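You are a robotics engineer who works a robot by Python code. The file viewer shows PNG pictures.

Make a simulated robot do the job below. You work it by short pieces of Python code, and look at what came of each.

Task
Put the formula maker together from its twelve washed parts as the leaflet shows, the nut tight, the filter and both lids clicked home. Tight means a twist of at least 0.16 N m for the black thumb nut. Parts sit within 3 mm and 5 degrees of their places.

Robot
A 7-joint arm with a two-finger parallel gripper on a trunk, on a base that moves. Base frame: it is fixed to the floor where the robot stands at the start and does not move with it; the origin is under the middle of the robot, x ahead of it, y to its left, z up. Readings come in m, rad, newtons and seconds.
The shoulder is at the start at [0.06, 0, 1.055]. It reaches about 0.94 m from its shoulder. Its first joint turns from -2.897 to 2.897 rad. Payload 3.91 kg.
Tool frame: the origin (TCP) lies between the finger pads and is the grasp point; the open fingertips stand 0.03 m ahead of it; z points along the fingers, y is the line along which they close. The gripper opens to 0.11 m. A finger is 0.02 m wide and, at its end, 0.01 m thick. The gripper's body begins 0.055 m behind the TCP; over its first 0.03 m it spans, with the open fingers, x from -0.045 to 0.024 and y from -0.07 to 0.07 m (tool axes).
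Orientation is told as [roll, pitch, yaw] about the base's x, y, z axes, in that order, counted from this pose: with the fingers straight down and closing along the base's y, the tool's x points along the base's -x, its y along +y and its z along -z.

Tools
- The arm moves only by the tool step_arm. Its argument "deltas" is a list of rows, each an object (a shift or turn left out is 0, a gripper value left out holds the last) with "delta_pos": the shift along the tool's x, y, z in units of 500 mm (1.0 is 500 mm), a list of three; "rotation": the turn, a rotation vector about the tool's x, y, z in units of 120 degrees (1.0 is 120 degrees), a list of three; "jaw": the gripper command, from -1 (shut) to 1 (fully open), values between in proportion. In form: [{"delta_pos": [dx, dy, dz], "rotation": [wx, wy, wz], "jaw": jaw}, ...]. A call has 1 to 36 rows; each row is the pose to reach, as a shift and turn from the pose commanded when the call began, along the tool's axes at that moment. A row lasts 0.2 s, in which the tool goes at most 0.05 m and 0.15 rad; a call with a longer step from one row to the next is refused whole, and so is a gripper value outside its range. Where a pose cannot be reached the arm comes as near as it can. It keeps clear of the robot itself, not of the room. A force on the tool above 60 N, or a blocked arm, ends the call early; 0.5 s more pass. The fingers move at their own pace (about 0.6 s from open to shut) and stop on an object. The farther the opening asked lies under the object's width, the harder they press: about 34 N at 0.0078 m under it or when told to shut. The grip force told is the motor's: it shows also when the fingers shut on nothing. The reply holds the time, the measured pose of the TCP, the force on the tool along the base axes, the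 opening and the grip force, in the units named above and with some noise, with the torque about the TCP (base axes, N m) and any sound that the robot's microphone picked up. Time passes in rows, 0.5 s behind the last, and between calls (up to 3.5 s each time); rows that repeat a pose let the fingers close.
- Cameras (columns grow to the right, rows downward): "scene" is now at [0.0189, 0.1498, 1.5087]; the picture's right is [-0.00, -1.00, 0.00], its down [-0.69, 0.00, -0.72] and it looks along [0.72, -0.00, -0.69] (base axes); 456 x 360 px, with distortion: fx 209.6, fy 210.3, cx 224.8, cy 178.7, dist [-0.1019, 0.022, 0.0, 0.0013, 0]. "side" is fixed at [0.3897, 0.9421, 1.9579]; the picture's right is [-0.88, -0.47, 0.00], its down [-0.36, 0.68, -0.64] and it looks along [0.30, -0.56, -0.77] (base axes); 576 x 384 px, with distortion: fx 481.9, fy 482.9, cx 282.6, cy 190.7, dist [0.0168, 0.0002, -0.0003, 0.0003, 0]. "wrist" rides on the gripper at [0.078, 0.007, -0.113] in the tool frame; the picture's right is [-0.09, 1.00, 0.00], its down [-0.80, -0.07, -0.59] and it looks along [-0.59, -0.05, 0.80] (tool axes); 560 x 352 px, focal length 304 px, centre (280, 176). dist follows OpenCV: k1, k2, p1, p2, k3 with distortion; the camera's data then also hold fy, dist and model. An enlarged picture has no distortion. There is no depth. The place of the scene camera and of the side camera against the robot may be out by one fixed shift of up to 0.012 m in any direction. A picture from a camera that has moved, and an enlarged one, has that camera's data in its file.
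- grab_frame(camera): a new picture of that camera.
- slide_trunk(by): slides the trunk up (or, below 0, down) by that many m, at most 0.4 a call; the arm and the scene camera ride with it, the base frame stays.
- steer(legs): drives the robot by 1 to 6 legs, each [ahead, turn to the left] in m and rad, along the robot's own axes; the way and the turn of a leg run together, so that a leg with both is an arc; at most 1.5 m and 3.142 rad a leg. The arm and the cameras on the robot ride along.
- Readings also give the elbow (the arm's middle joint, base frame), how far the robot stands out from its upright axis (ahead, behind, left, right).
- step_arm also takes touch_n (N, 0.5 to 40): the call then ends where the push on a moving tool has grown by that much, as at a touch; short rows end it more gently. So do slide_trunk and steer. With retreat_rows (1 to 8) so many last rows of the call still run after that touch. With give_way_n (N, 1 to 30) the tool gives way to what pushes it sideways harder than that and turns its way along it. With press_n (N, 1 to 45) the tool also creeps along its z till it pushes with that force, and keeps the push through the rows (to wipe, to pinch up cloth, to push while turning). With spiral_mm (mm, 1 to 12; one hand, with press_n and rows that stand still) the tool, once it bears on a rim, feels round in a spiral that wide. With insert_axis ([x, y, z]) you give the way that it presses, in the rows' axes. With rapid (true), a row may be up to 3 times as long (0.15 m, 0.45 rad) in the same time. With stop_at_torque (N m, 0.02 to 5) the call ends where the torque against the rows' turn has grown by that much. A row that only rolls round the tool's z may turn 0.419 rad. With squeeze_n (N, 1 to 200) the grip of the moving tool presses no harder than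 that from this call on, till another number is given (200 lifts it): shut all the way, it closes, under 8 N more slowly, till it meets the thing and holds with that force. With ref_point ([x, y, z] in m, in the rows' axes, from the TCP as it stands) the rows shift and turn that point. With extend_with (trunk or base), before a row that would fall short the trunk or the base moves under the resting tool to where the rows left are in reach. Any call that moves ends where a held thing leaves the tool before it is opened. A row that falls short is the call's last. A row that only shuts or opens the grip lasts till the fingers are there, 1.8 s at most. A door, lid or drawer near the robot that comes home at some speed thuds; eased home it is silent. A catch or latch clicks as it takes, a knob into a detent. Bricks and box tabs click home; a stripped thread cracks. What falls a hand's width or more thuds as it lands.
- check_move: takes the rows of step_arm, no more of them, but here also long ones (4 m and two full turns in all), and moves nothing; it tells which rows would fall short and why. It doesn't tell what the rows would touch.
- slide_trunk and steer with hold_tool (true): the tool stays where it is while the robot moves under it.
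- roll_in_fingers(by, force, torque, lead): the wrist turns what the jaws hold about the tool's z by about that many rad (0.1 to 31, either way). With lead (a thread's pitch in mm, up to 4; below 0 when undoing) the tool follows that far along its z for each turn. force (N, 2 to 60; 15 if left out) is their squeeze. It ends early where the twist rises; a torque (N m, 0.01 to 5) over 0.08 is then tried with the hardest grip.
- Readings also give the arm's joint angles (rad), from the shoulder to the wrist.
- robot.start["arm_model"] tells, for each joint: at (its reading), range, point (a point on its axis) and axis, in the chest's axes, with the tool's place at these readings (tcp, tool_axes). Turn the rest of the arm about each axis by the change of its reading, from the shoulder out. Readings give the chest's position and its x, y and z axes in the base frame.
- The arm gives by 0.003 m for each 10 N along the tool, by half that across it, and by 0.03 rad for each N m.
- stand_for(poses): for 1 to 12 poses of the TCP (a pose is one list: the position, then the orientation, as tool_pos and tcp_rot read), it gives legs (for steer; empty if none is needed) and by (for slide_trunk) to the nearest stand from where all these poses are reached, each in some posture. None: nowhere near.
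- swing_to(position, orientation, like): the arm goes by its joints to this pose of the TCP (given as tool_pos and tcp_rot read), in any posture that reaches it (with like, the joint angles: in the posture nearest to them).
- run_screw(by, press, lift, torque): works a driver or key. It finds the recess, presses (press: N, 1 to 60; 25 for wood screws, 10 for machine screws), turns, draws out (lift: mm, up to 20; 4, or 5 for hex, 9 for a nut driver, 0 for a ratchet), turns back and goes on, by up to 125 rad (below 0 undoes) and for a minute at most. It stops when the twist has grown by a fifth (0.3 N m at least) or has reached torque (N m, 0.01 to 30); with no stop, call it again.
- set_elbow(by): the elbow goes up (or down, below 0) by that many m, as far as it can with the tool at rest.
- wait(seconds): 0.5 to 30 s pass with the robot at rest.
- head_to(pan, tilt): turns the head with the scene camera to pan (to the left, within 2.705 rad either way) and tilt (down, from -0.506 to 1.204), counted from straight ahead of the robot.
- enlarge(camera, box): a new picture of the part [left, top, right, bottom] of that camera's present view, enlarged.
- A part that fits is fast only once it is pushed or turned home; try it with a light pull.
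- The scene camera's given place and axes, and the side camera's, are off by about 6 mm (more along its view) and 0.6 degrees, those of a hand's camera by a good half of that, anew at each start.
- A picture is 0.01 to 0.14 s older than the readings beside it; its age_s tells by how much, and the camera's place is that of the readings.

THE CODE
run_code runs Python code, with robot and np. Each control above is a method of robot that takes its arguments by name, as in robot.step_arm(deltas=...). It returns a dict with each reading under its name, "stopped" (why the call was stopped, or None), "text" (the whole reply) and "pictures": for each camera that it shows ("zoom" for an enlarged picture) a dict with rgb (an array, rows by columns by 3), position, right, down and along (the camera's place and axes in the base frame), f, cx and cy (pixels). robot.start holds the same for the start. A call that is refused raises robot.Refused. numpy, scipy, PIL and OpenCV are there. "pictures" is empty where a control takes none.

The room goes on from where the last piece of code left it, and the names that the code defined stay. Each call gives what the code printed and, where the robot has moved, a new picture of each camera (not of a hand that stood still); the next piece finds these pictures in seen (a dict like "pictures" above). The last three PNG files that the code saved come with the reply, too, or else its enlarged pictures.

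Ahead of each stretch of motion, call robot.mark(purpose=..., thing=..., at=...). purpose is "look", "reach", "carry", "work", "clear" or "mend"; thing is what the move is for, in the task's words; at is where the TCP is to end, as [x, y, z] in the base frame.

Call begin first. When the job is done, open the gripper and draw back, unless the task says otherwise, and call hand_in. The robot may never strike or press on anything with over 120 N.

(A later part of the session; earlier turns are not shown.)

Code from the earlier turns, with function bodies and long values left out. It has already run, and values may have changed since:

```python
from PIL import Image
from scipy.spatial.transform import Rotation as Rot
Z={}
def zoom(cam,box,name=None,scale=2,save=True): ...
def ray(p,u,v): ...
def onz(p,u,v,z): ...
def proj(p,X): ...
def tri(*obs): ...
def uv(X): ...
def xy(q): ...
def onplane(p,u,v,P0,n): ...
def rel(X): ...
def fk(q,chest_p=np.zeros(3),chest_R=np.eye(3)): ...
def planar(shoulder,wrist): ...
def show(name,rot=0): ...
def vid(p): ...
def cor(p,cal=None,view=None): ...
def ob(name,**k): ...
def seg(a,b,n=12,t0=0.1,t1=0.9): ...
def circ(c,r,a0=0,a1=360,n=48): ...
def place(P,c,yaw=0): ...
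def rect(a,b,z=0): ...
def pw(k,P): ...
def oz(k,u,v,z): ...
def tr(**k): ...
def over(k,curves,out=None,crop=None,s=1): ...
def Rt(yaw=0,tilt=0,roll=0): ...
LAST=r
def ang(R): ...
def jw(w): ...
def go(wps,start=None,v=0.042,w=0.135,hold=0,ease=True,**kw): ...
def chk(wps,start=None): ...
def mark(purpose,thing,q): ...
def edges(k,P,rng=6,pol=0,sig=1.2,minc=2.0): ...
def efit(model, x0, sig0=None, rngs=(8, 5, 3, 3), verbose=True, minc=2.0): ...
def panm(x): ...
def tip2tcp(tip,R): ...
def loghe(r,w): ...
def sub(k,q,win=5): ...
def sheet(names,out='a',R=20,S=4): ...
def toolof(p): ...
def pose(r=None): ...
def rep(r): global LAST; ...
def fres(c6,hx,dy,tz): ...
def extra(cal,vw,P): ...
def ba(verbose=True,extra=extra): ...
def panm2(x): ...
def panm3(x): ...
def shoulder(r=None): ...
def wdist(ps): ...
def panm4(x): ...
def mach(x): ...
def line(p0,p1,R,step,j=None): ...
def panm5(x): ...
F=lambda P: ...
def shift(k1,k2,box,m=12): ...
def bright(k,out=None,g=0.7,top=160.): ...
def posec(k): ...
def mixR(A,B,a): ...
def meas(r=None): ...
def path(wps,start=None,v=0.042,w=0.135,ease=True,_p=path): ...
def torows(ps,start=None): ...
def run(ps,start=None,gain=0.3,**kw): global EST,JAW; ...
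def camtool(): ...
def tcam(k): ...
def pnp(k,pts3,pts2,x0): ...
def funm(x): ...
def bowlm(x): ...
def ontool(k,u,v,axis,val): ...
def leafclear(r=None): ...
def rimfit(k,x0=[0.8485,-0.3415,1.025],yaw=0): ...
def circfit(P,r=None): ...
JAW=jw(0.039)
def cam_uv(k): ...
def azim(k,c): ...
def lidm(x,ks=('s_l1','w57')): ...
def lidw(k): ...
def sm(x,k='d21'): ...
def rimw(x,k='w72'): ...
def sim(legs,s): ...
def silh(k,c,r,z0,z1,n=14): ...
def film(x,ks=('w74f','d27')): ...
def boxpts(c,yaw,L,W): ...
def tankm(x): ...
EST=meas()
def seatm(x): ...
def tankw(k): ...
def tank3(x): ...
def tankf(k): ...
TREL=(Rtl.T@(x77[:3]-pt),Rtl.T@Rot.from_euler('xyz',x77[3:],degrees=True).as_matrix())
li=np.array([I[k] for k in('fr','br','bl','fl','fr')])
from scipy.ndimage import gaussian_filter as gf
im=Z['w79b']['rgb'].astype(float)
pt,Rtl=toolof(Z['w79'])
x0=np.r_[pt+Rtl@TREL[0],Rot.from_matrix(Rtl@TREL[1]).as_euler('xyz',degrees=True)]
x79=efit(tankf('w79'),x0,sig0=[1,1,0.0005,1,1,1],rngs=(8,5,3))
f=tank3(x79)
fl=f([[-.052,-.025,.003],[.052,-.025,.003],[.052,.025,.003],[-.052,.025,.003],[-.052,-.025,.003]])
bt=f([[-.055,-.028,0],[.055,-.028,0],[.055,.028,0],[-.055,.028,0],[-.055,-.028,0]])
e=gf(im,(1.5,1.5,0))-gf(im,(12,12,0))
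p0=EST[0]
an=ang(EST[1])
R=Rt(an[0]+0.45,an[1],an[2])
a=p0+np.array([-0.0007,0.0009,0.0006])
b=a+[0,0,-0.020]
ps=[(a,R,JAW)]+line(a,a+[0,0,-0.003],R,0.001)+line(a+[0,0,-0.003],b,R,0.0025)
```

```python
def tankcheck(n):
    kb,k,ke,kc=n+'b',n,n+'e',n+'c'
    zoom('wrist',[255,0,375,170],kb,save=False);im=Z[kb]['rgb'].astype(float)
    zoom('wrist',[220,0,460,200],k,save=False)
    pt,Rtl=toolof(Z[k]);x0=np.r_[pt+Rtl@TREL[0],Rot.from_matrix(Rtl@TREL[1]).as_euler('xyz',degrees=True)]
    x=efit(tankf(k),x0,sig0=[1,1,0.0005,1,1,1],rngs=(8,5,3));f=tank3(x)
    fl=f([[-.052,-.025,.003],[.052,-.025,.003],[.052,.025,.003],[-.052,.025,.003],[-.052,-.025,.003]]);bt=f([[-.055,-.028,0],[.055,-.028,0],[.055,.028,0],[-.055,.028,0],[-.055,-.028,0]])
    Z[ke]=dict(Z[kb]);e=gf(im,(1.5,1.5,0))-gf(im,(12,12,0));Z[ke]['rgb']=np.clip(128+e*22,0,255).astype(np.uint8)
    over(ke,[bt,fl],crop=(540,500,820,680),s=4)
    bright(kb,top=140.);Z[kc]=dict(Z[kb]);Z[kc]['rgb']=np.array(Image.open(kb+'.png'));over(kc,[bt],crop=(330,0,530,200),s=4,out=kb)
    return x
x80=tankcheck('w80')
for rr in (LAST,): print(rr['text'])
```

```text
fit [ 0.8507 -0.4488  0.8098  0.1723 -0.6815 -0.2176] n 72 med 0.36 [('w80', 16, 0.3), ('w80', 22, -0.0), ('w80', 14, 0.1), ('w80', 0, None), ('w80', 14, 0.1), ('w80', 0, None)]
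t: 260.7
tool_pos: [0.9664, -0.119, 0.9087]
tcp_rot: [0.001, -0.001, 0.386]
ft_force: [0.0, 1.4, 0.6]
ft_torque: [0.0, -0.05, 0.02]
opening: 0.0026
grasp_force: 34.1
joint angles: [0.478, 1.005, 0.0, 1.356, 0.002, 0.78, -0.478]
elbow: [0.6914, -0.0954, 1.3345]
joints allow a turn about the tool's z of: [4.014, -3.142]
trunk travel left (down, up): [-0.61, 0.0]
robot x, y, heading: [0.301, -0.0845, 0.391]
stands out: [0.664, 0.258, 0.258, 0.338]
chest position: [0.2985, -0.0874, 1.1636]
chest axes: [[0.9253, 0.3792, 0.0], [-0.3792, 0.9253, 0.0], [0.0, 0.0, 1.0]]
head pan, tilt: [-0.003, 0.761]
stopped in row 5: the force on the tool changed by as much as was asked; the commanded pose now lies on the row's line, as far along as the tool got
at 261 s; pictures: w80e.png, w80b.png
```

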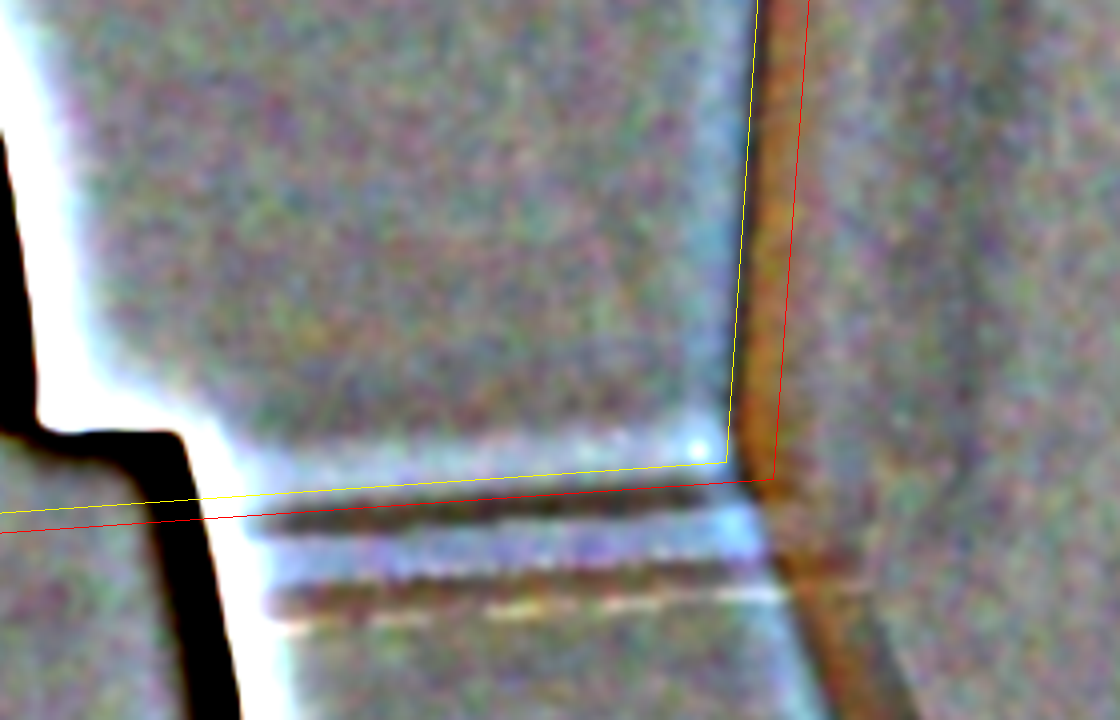

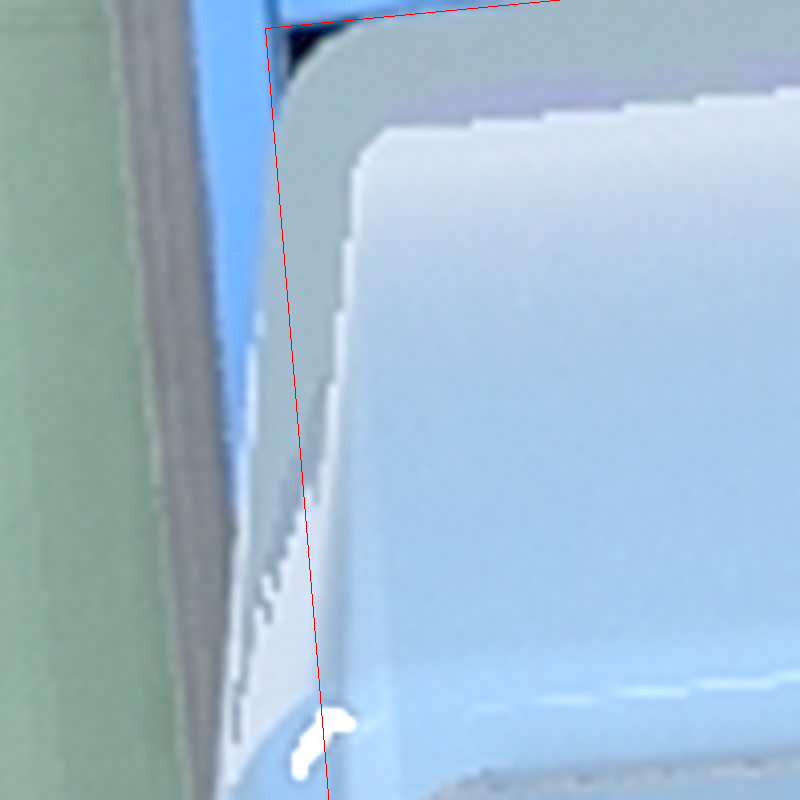

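```python
p0=EST[0];R=EST[1];a=p0+np.array([0.0008,0.0016,-0.0006]);b=a+[0,0,-0.0185]
mark('carry','tank',b+[0,0,0.003])
ps=[(p0+np.array([0.0004,0.0008,-0.0002]),R,JAW),(a,R,JAW)]+line(a,a+[0,0,-0.003],R,0.001)+line(a+[0,0,-0.003],b,R,0.0025)
r=run(ps,touch_n=5);print(p0-EST[0])
zoom('scene',[298,208,322,226],'c_m7');bright('c_m7',top=150.)
```

```text
t 262.2 uv [ 0.8485 -0.4728  0.9083] (read [ 0.8501 -0.4723  0.9086] ) yaw/tilt/roll [ 0.15 -0.16  0.09] F [-0.3 -0.2  0.7] T [-0.02  0.11  0.03] open 0.0026 34.4
  q [0.473, 1.005, -0.002, 1.358, 0.002, 0.782, -0.473] elb [ 0.6067 -0.3454  1.3352] trunk [-0.61, 0.0] STOP: stopped in row 5: the force on the tool changed by as much as was asked; the commanded pose now lies on the row's line, as far along as the tool got
  > joints allow a turn about the tool's z of: [4.014, -3.142]
  > stopped in row 5: the force on the tool changed by as much as was asked; the commanded pose now lies on the row's line, as far along as the tool got
[ 0.0006 -0.0027  0.0004]
at 262 s; pictures: scene, wrist, side, c_m7.png
```

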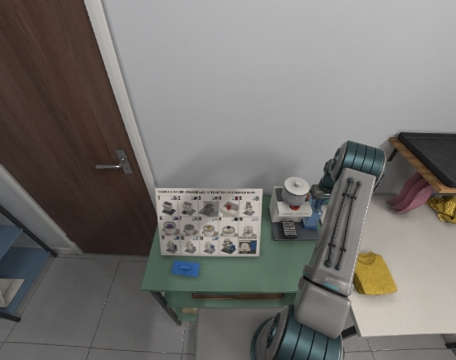

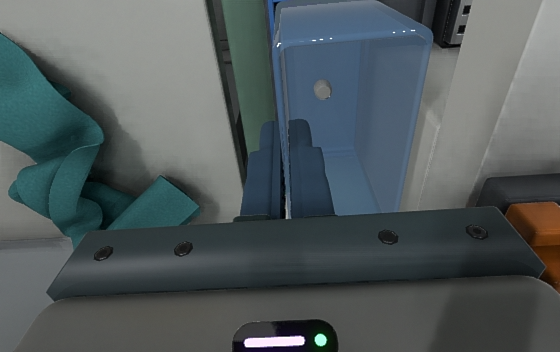

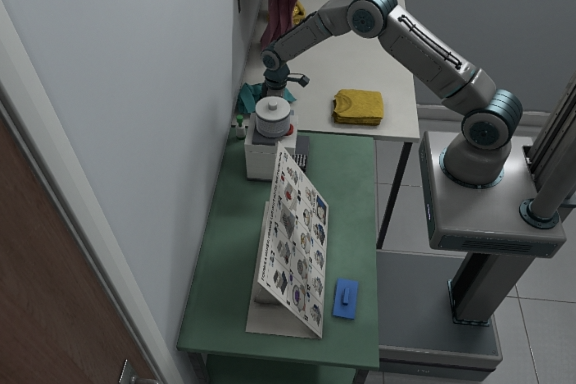

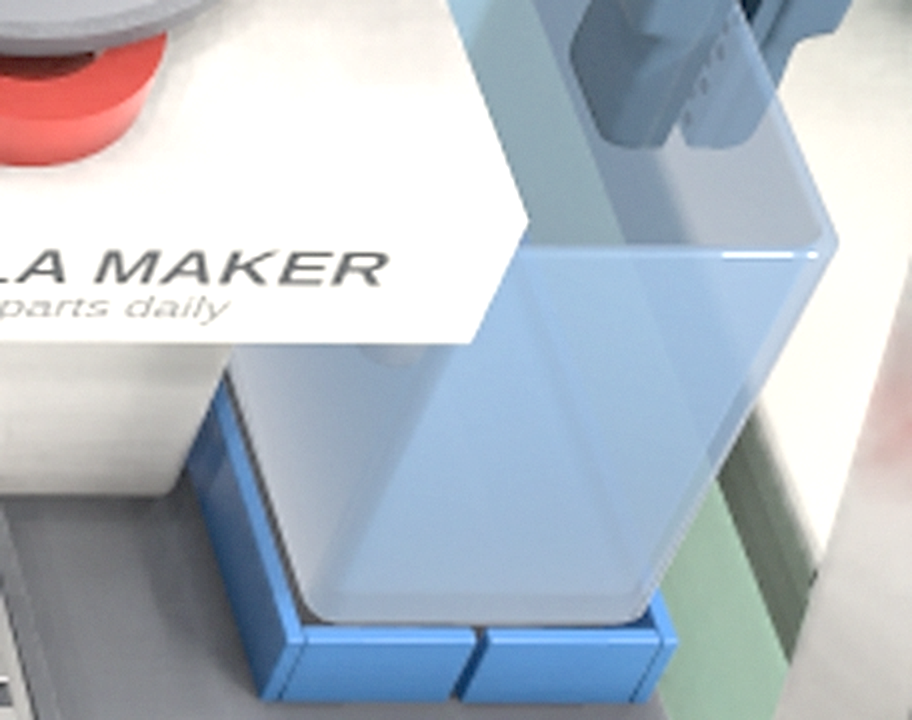

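```python
x81=tankcheck('w81')
```

```text
fit [ 0.8485 -0.4462  0.8091  0.2176 -0.3452 -0.1402] n 71 med 0.26 [('w81', 16, 0.1), ('w81', 22, -0.1), ('w81', 14, 0.0), ('w81', 0, None), ('w81', 13, 0.2), ('w81', 0, None)]
at 262 s; pictures: w81e.png, w81b.png
```

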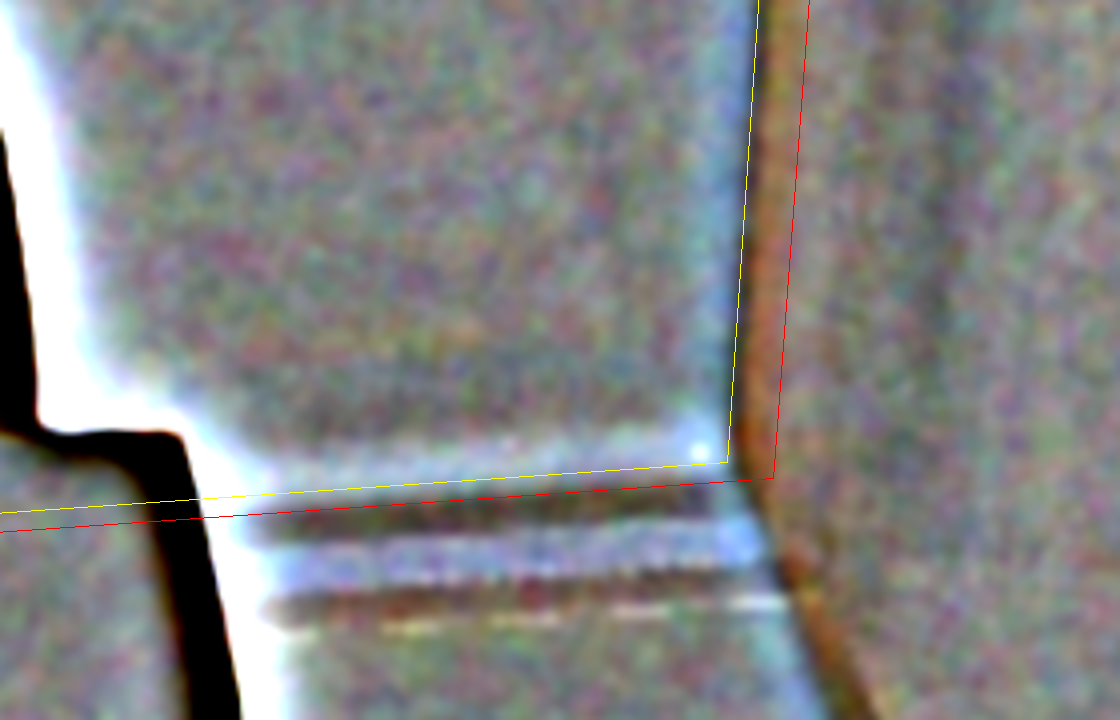

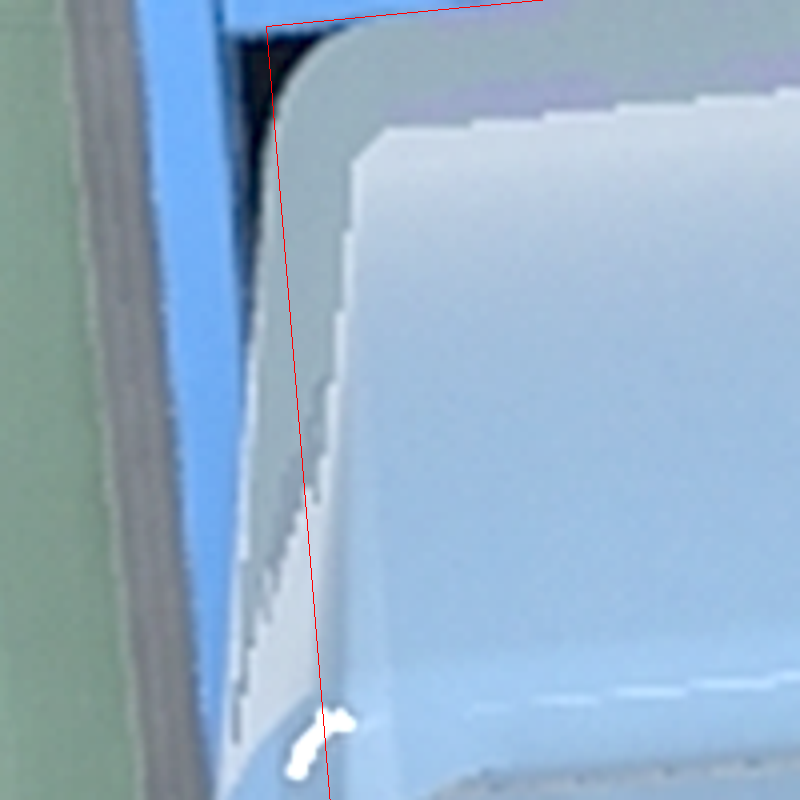

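```python
p0=EST[0];R=EST[1];a=p0+np.array([0.0015,-0.0007,0.0]);b=a+[0,0,-0.019]
mark('carry','tank',b+[0,0,0.003])
ps=[(p0+np.array([0.001,-0.0005,0.0003]),R,JAW),(a,R,JAW)]+line(a,a+[0,0,-0.003],R,0.001)+line(a+[0,0,-0.003],b,R,0.0025)
r=run(ps,touch_n=5);print(p0-EST[0])
zoom('scene',[298,208,322,226],'c_m8');bright('c_m8',top=150.)
```

```text
t 265.0 uv [ 0.8521 -0.4739  0.8904] (read [ 0.8525 -0.4737  0.8914] ) yaw/tilt/roll [0.09 0.1  0.04] F [-0.3 -0.2  1.3] T [-0.   -0.03  0.01] open 0.0026 34.6
  q [0.475, 1.04, 0.0, 1.342, 0.002, 0.757, -0.475] elb [ 0.6124 -0.3515  1.325 ] trunk [-0.61, 0.0]  
  > joints allow a turn about the tool's z of: [4.014, -3.142]
  meas-cmd [ 1.5 -0.6  1.5] [-0.02  0.24 -0.05]
[-0.002   0.0009  0.0186]
at 265 s; pictures: scene, wrist, side, c_m8.png
```

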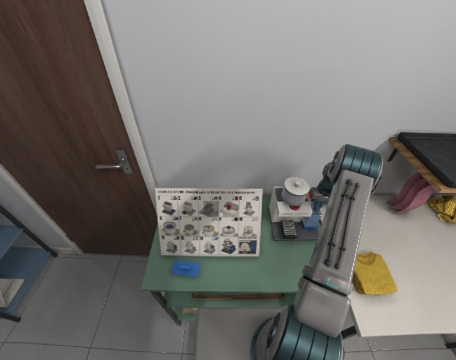

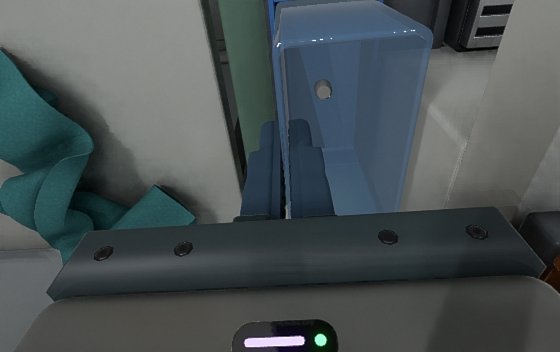

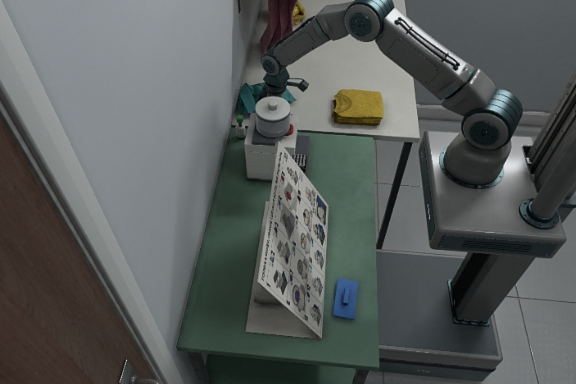

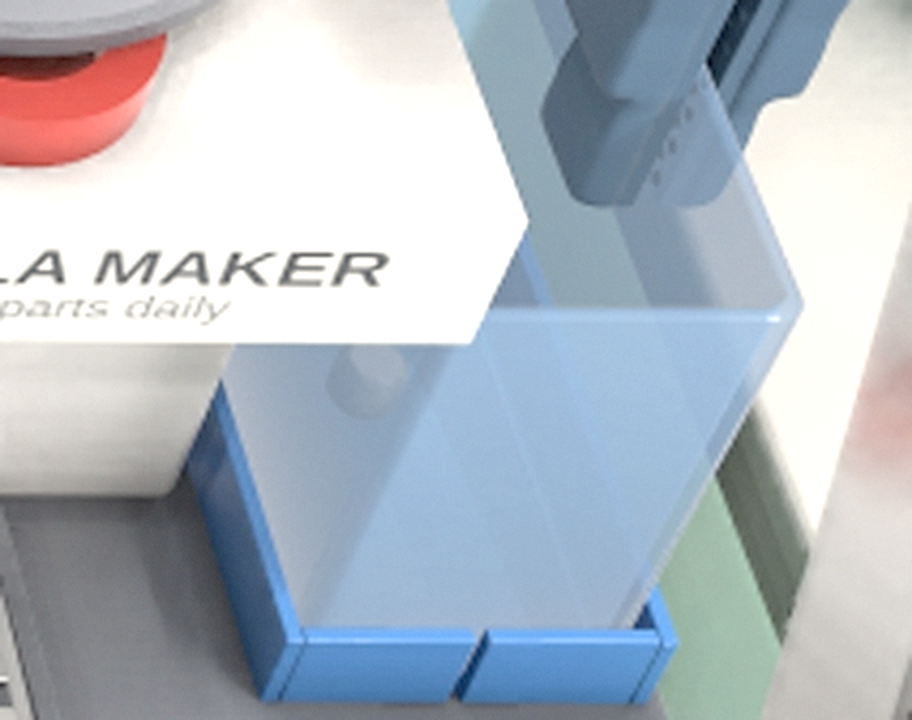

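```python
p0=EST[0];R0_=EST[1]
mark('clear','tank',p0+[0,0,0.05])
RF=Rt(20,12);KF=np.array([0.9758,-0.4695,0.859]);gF=KF-0.015*RF[:,2];hF=gF-0.036*RF[:,2]
ps=[(p0,R0_,jw(0.016))]*2
ps+=path([(p0+[0,0,0.025],R0_,0.016),(p0+[0.002,-0.001,0.048],R0_,0.018)],v=0.028,ease=False)
for i in range(2,len(ps)): ps[i]=(ps[i][0],ps[i][1],jw(0.016))
JAW=jw(0.016)
ps2=path([((0.885,-0.479,0.953),Rt(7,4),0.03),((0.94,-0.477,0.94),Rt(17,10),0.04),(hF,RF,0.04)],start=ps[-1][:2],v=0.035)
for p,Rr,j in ps+ps2: print(p,np.round(ang(Rr)),round((j+1)*.055,3))
print(wdist(ps2).max(),robot.check_move(deltas=torows(ps+ps2))['text'])
```

```text
[ 0.8512 -0.4734  0.8899] [ 0. -0.  0.] 0.016
[ 0.8512 -0.4734  0.8899] [ 0. -0.  0.] 0.016
[ 0.8512 -0.4734  0.9139] [ 0. -0.  0.] 0.016
[ 0.8532 -0.4744  0.9379] [ 0. -0.  0.] 0.016
[ 0.8653 -0.477   0.9465] [3. 2. 0.] 0.022
[ 0.893  -0.4789  0.9526] [ 9.  5. -0.] 0.032
[ 0.9223 -0.478   0.9467] [14.  8.  0.] 0.038
[ 0.949  -0.4761  0.9335] [18. 11. -0.] 0.04
[ 0.9611 -0.4742  0.9177] [20. 12. -0.] 0.04
[ 0.9658 -0.4731  0.9089] [20. 12. -0.] 0.04
0.691 every row is in reach
at 265 s; pictures: scene, wrist, side
```

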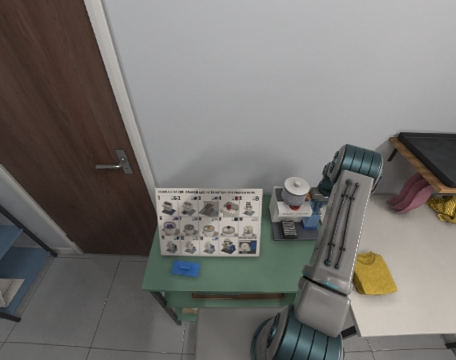

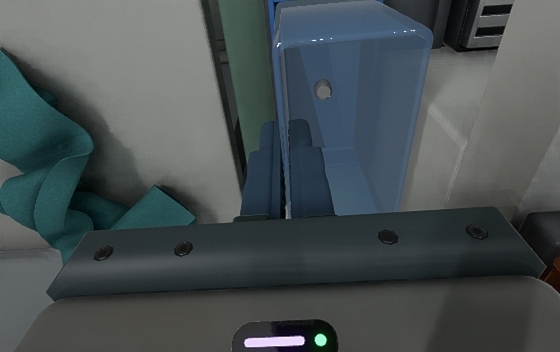

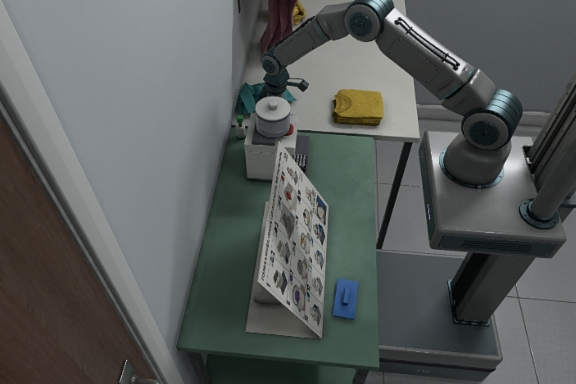

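```python
mark('reach','filter',hF)
r=run(ps+ps2)
zoom('wrist',[190,0,390,170],'w82');bright('w82',top=150.)
zoom('side',[215,85,285,145],'d30');bright('d30',top=150.)
zoom('scene',[298,208,322,226],'c_m9');bright('c_m9',top=150.)
```

```text
t 267.8 uv [ 0.9661 -0.4719  0.9098] (read [ 0.9664 -0.4704  0.9103] ) yaw/tilt/roll [20.09 12.08 -0.31] F [ 0.5  0.1 -0.6] T [-0.   -0.01  0.01] open 0.0404 0.0
  q [0.511, 1.22, 0.169, 0.908, -0.012, 0.869, -0.805] elb [ 0.6288 -0.3693  1.2574] trunk [-0.61, 0.0]  
  > joints allow a turn about the tool's z of: [4.189, -2.443]
  meas-cmd [0.4 2.  1.2] [ 0.07  0.05 -0.27]
at 268 s; pictures: scene, wrist, side, w82.png, d30.png, c_m9.png
```

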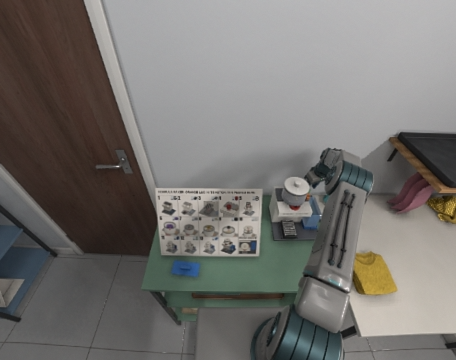

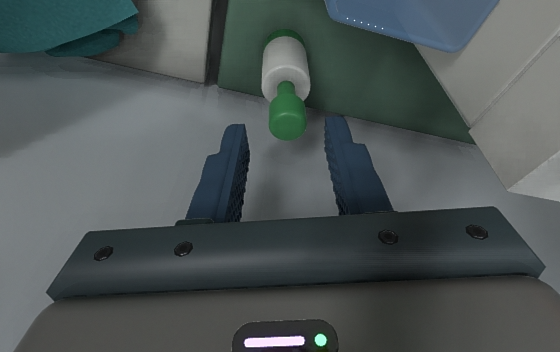

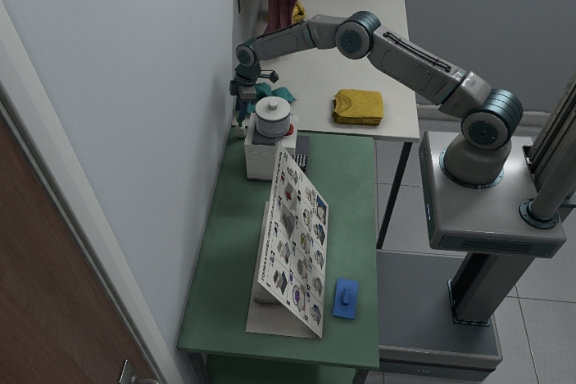

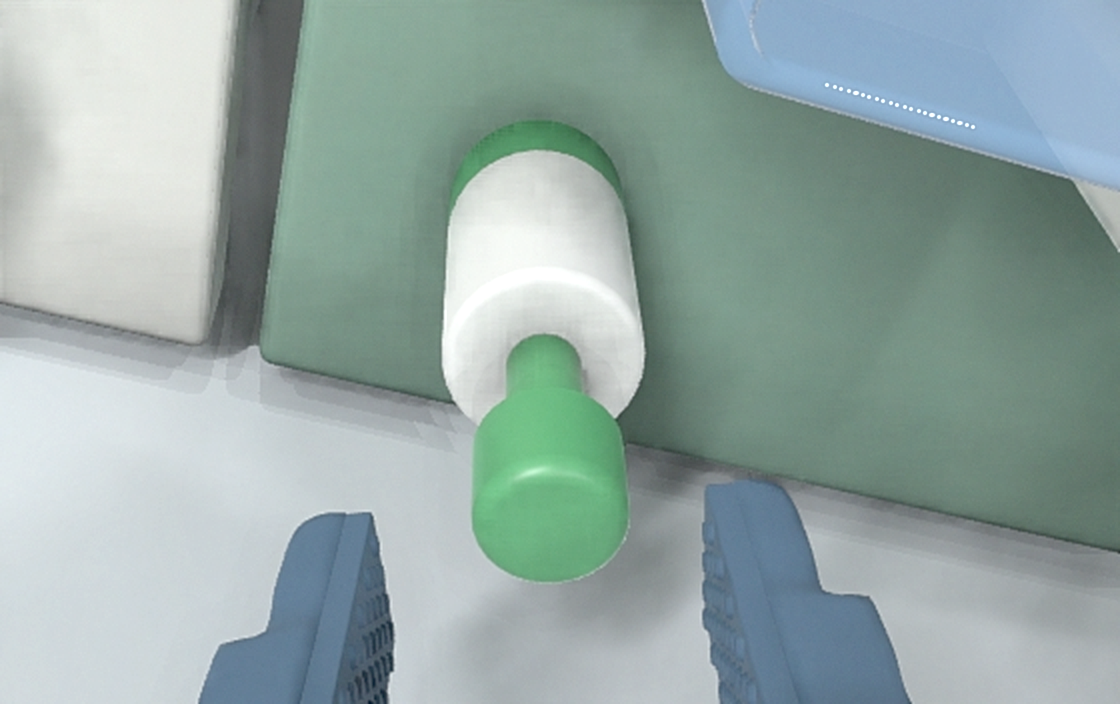

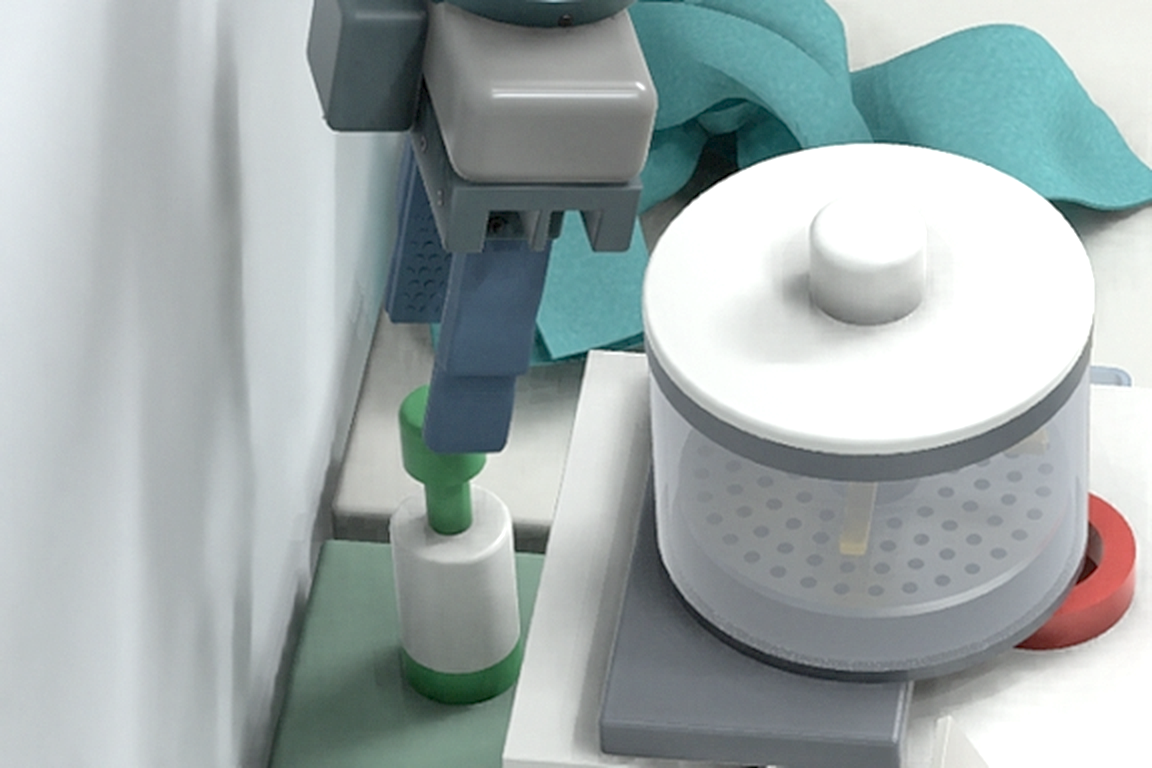

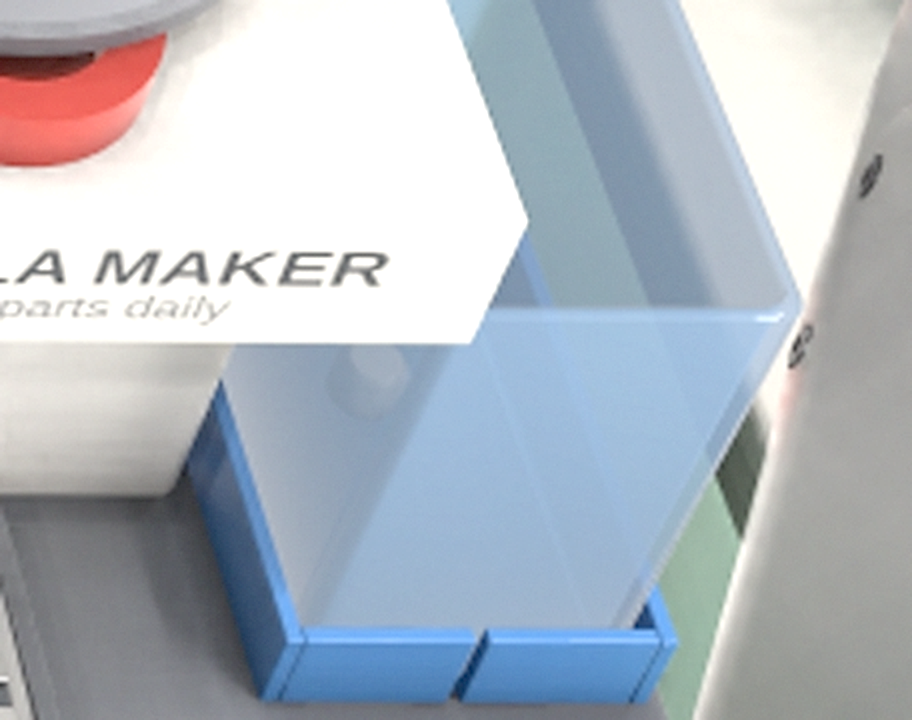

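```python
def filw(k):
    def m(x):
        u,v,z=x;a=azim(k,[u,v,0])
        return [(k,circ([u,v,z],0.0161,a-60,a+60,24)),(k,circ([u,v,z+0.0905],0.0105,a+120,a+240,20))]+silh(k,[u,v],0.0160,z+0.012,z+0.048)+silh(k,[u,v],0.011,z+0.076,z+0.087,8)
    return m
x=efit(filw('w82'),[0.9758,-0.4695,0.776],rngs=(16,10,6,4))
over('w82',[m[1] for m in filw('w82')(x)])
pt,Rtl=toolof(Z['w82']);Kc=x+[0,0,0.082];rel=Rtl.T@(Kc-pt);print('knob in tool',rel)
```

```text
fit [ 0.9754 -0.4678  0.7772] n 91 med 0.49 [('w82', 24, 0.0), ('w82', 20, -0.0), ('w82', 14, 0.5), ('w82', 14, -0.6), ('w82', 8, 0.2), ('w82', 8, 1.6)]
knob in tool [0.0007 0.0009 0.0517]
at 268 s; pictures: w82.png
```

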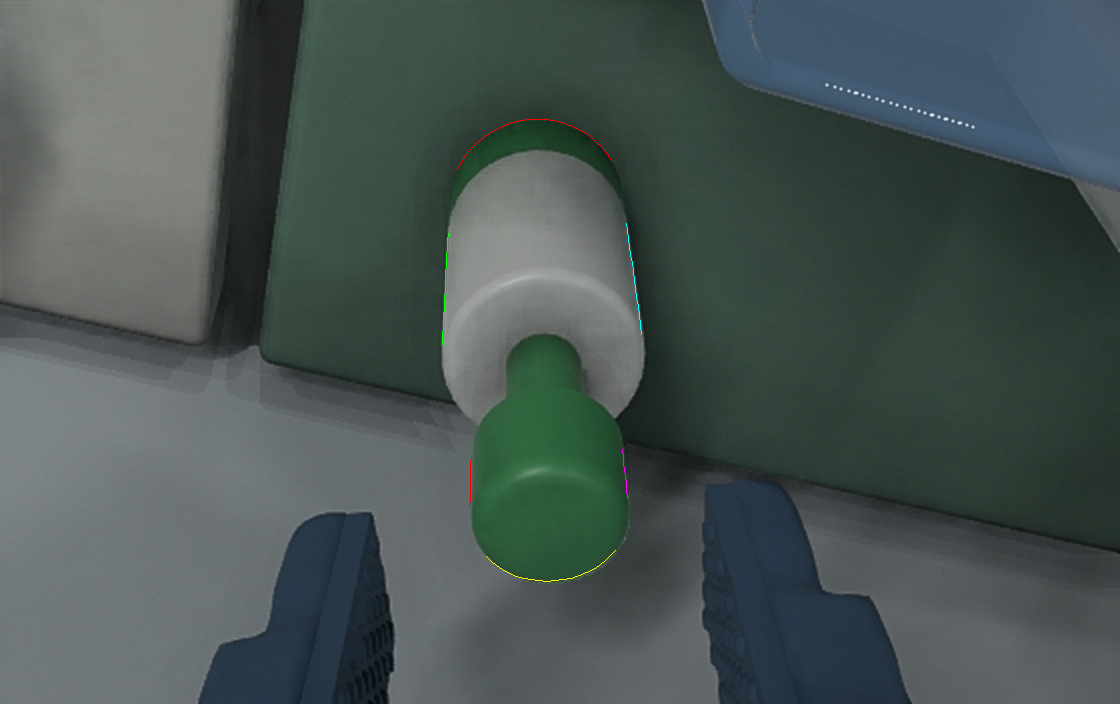

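```python
g=EST[0]+Rtl@(rel-np.array([0,0,0.015]));R=Rt(20,12)
mark('reach','filter',g)
ps=path([(g,R,0.034)],v=0.016);ps+=[ps[-1],(g,R,-1.0)]
r=run(ps,squeeze_n=28)
zoom('wrist',[190,20,390,190],'w83');bright('w83',top=150.)
zoom('side',[222,105,264,144],'d31');bright('d31',top=150.)
```

```text
t 269.7 uv [ 0.9735 -0.4694  0.8732] (read [ 0.9739 -0.4686  0.8737] ) yaw/tilt/roll [20.14 11.8  -0.26] F [ 0.7 -1.5  0.8] T [ 0.02  0.01 -0.03] open 0.0206 26.5
  q [0.496, 1.309, 0.166, 0.829, -0.016, 0.862, -0.803] elb [ 0.6388 -0.3676  1.2267] trunk [-0.61, 0.0]  
  > mean force: [0.01, 0.07, 0.09]
  > joints allow a turn about the tool's z of: [4.189, -2.443]
  meas-cmd [1.5 0.5 0.2] [ 0.11 -0.18 -0.22]
at 270 s; pictures: scene, wrist, side, w83.png, d31.png
```

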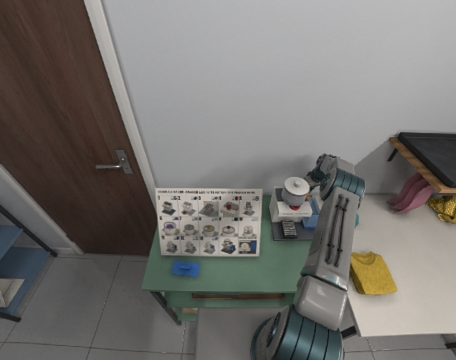

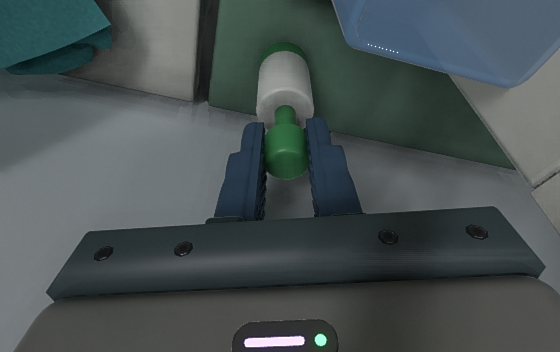

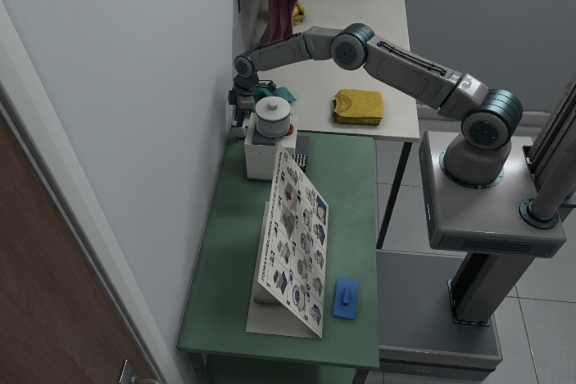

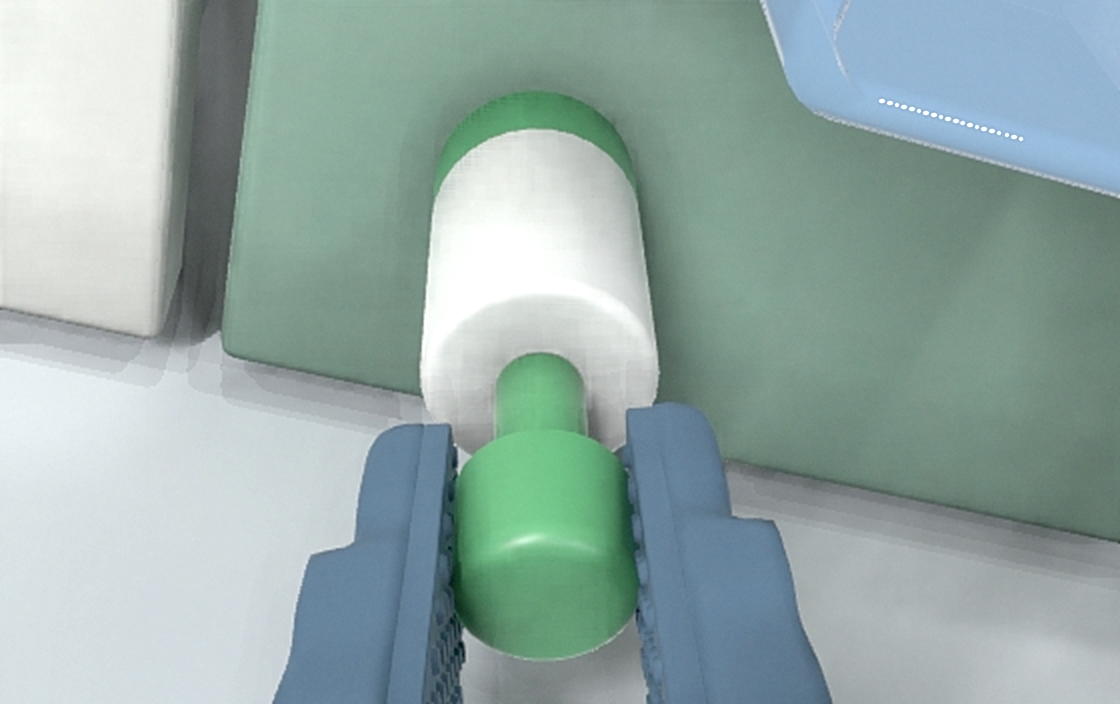

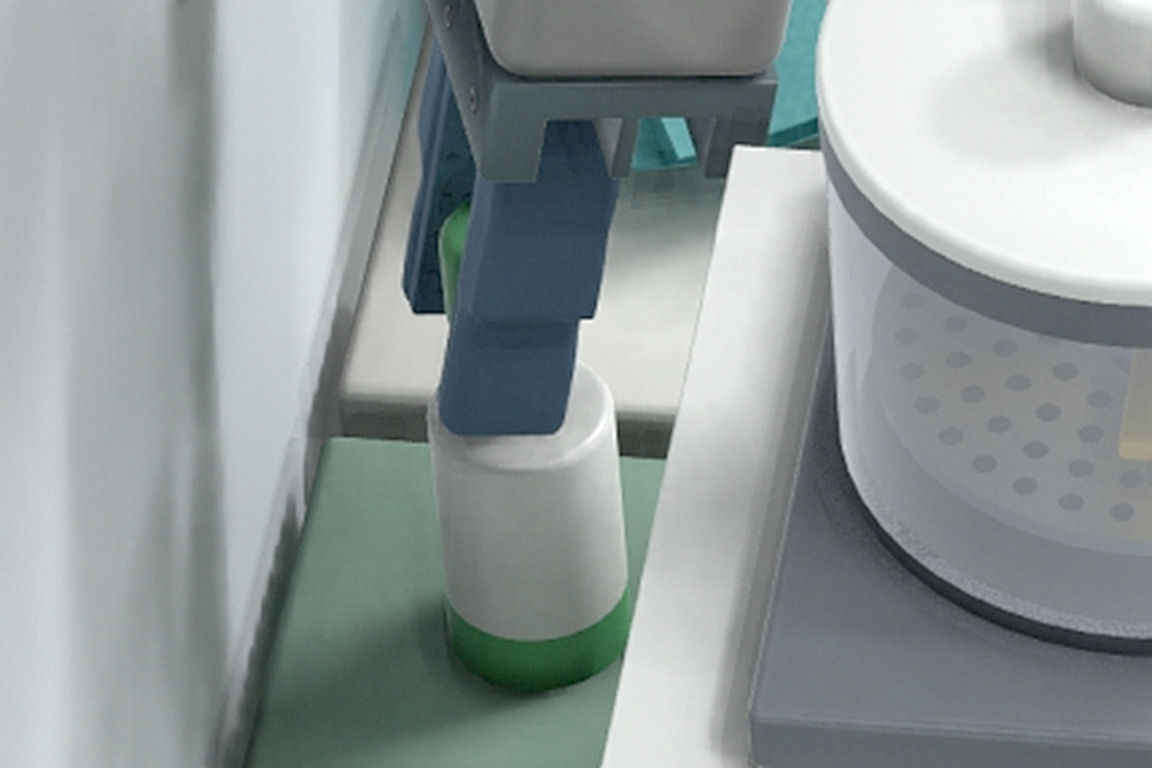

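```python
def fil5(k):
    def m(x):
        Rr=Rot.from_euler('xy',x[3:5],degrees=True).as_matrix();c=np.array(x[:3])
        cam=Rr.T@(cam_uv(k)-c);a=np.degrees(np.arctan2(cam[1],cam[0]));d=np.linalg.norm(cam[:2]);f=lambda P:np.asarray(P)@Rr.T+c
        o=[(k,f(circ([0,0,0],0.0161,a-60,a+60,24))),(k,f(circ([0,0,0.0905],0.0105,a+135,a+225,16))),(k,f(circ([0,0,0.010],0.0161,a-60,a+60,20)))]
        for s in(-1,1):
            t=np.radians(a)+s*np.arccos(0.016/d);o.append((k,f(np.c_[np.full(14,0.016*np.cos(t)),np.full(14,0.016*np.sin(t)),np.linspace(0.012,0.047,14)])))
        return o
    return m
x=efit(fil5('w83'),[0.9757,-0.4685,0.777,0,0],sig0=[1,1,0.001,0.5,0.5],rngs=(14,10,6,4))
over('w83',[m[1] for m in fil5('w83')(x)])
pt,Rtl=toolof(Z['w83']);FREL=(Rtl.T@(x[:3]-pt),Rtl.T@Rot.from_euler('xy',x[3:5],degrees=True).as_matrix()[:,2]);print(FREL)
RP=Rt(90,12);print('axis at place',RP@FREL[1])
SP=np.array([0.8519,-0.4478,0.845]);tg=SP-RP@FREL[0];print(tg)
p0=EST[0]
wps=[((p0[0],p0[1],0.925),Rt(22,12),0.0),((0.96,-0.468,1.0),Rt(42,12),0.0),((0.905,-0.459,1.022),Rt(72,12),0.0),((0.857,tg[1]-0.001,1.008),Rt(90,12),0.0),((tg[0],tg[1],0.975),RP,0.0),(tg,RP,0.0)]
ps=path(wps,v=0.032);ps+=[ps[-1]]
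for p,Rr,j in ps: print(p,np.round(ang(Rr)),p+Rr@FREL[0])
print(wdist(ps).max(),robot.check_move(deltas=torows(ps))['text'])
```

```text
fit [ 0.9751 -0.4685  0.7779  0.3369 -0.0374] n 75 med 0.24 [('w83', 24, 0.1), ('w83', 16, -0.0), ('w83', 2, 3.2), ('w83', 14, 0.0), ('w83', 14, -0.2)]
(array([0.0178, 0.0006, 0.0936]), array([-0.202 , -0.0098, -0.9793]))
axis at place [ 0.0098 -0.0061  0.9999]
[ 0.8525 -0.4499  0.9403]
[ 0.9727 -0.4693  0.8887] [20. 12. -0.] [ 0.9744 -0.4681  0.7934]
[ 0.9727 -0.4693  0.9194] [22. 12. -0.] [ 0.9744 -0.468   0.8241]
[ 0.9712 -0.4692  0.95  ] [26. 12.  0.] [ 0.9728 -0.4677  0.8547]
[ 0.967  -0.4688  0.9782] [33. 12.  0.] [ 0.9684 -0.4671  0.8829]
[ 0.9615 -0.4682  0.9972] [40. 12.  0.] [ 0.9627 -0.4663  0.9019]
[ 0.9534 -0.4671  1.0068] [48. 12. -0.] [ 0.9543 -0.4651  0.9115]
[ 0.9411 -0.4651  1.0142] [55. 12.  0.] [ 0.9418 -0.463   0.9189]
[ 0.926  -0.4626  1.0194] [62. 12.  0.] [ 0.9264 -0.4604  0.9241]
[ 0.9096 -0.4598  1.0219] [70. 12.  0.] [ 0.9097 -0.4576  0.9266]
[ 0.8926 -0.457   1.021 ] [77. 12. -0.] [ 0.8925 -0.4548  0.9257]
[ 0.874  -0.4539  1.0172] [85. 12. -0.] [ 0.8735 -0.4517  0.9219]
[ 0.8551 -0.4505  1.0016] [90. 12.  0.] [ 0.8545 -0.4484  0.9063]
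[ 0.8525 -0.4499  0.971 ] [90. 12.  0.] [ 0.8519 -0.4478  0.8757]
[ 0.8525 -0.4499  0.9505] [90. 12.  0.] [ 0.8519 -0.4478  0.8552]
[ 0.8525 -0.4499  0.9403] [90. 12.  0.] [ 0.8519 -0.4478  0.845 ]
[ 0.8525 -0.4499  0.9403] [90. 12.  0.] [ 0.8519 -0.4478  0.845 ]
0.697 every row is in reach
at 270 s; pictures: scene, wrist, side, w83.png
```

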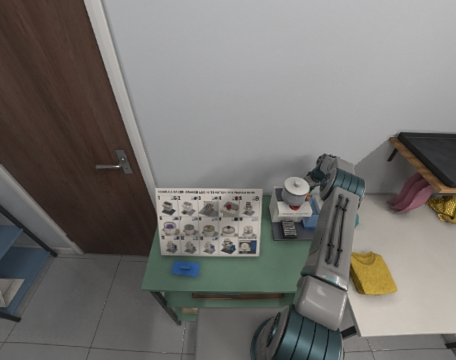

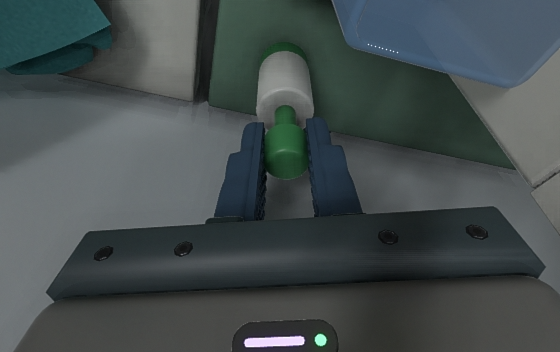

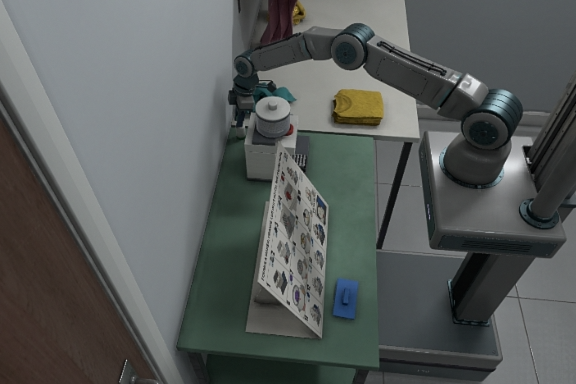

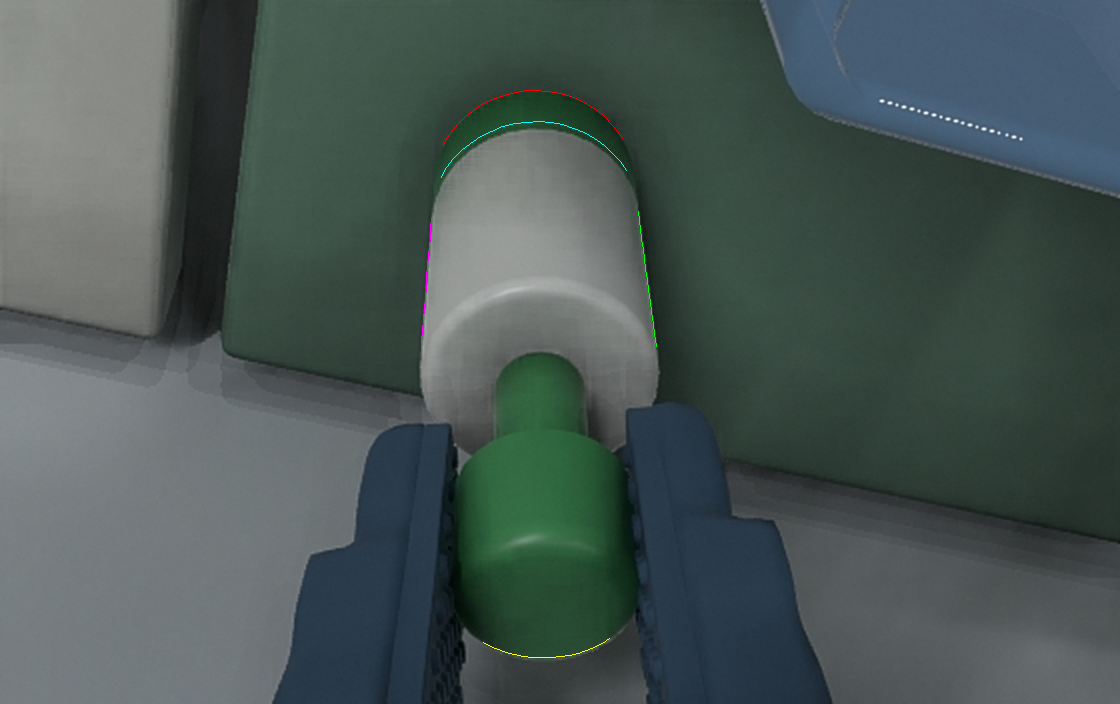

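```python
ax=RP@FREL[1];RP=Rot.from_rotvec(0.8*np.cross(ax,[0,0,1])).as_matrix()@RP;tg=SP-RP@FREL[0];print(ang(RP),tg)
wps=[((p0[0],p0[1],0.925),Rt(22,12),0.0),((0.96,-0.468,1.0),Rt(42,12),0.0),((0.905,-0.459,1.022),Rt(72,12),0.0),((0.857,tg[1]-0.001,1.008),RP,0.0),((tg[0],tg[1],0.975),RP,0.0),(tg,RP,0.0)]
mark('carry','filter',tg)
r=go(wps,v=0.032,hold=1)
zoom('wrist',[140,0,440,190],'w84');bright('w84',top=150.)
zoom('scene',[292,196,332,230],'c_m10');bright('c_m10',top=170.)
```

```text
[90.0939 11.7219 -0.4571] [ 0.8518 -0.4494  0.9403]
rows 16
t 273.1 uv [ 0.8534 -0.4507  0.9402] (read [ 0.8513 -0.4498  0.9398] ) yaw/tilt/roll [90.37 11.98 -0.46] F [-0.4 -0.1  0.1] T [-0.    0.02  0.  ] open 0.0206 25.7
  q [0.75, 1.025, 0.431, 1.318, -0.22, 0.951, -1.934] elb [ 0.5673 -0.4134  1.3313] trunk [-0.61, 0.0]  
  > joints allow a turn about the tool's z of: [5.585, -1.396]
  meas-cmd [ 0.5 -0.8 -0.3] [ 0.25  0.27 -0.04]
at 273 s; pictures: scene, wrist, side, w84.png, c_m10.png
```

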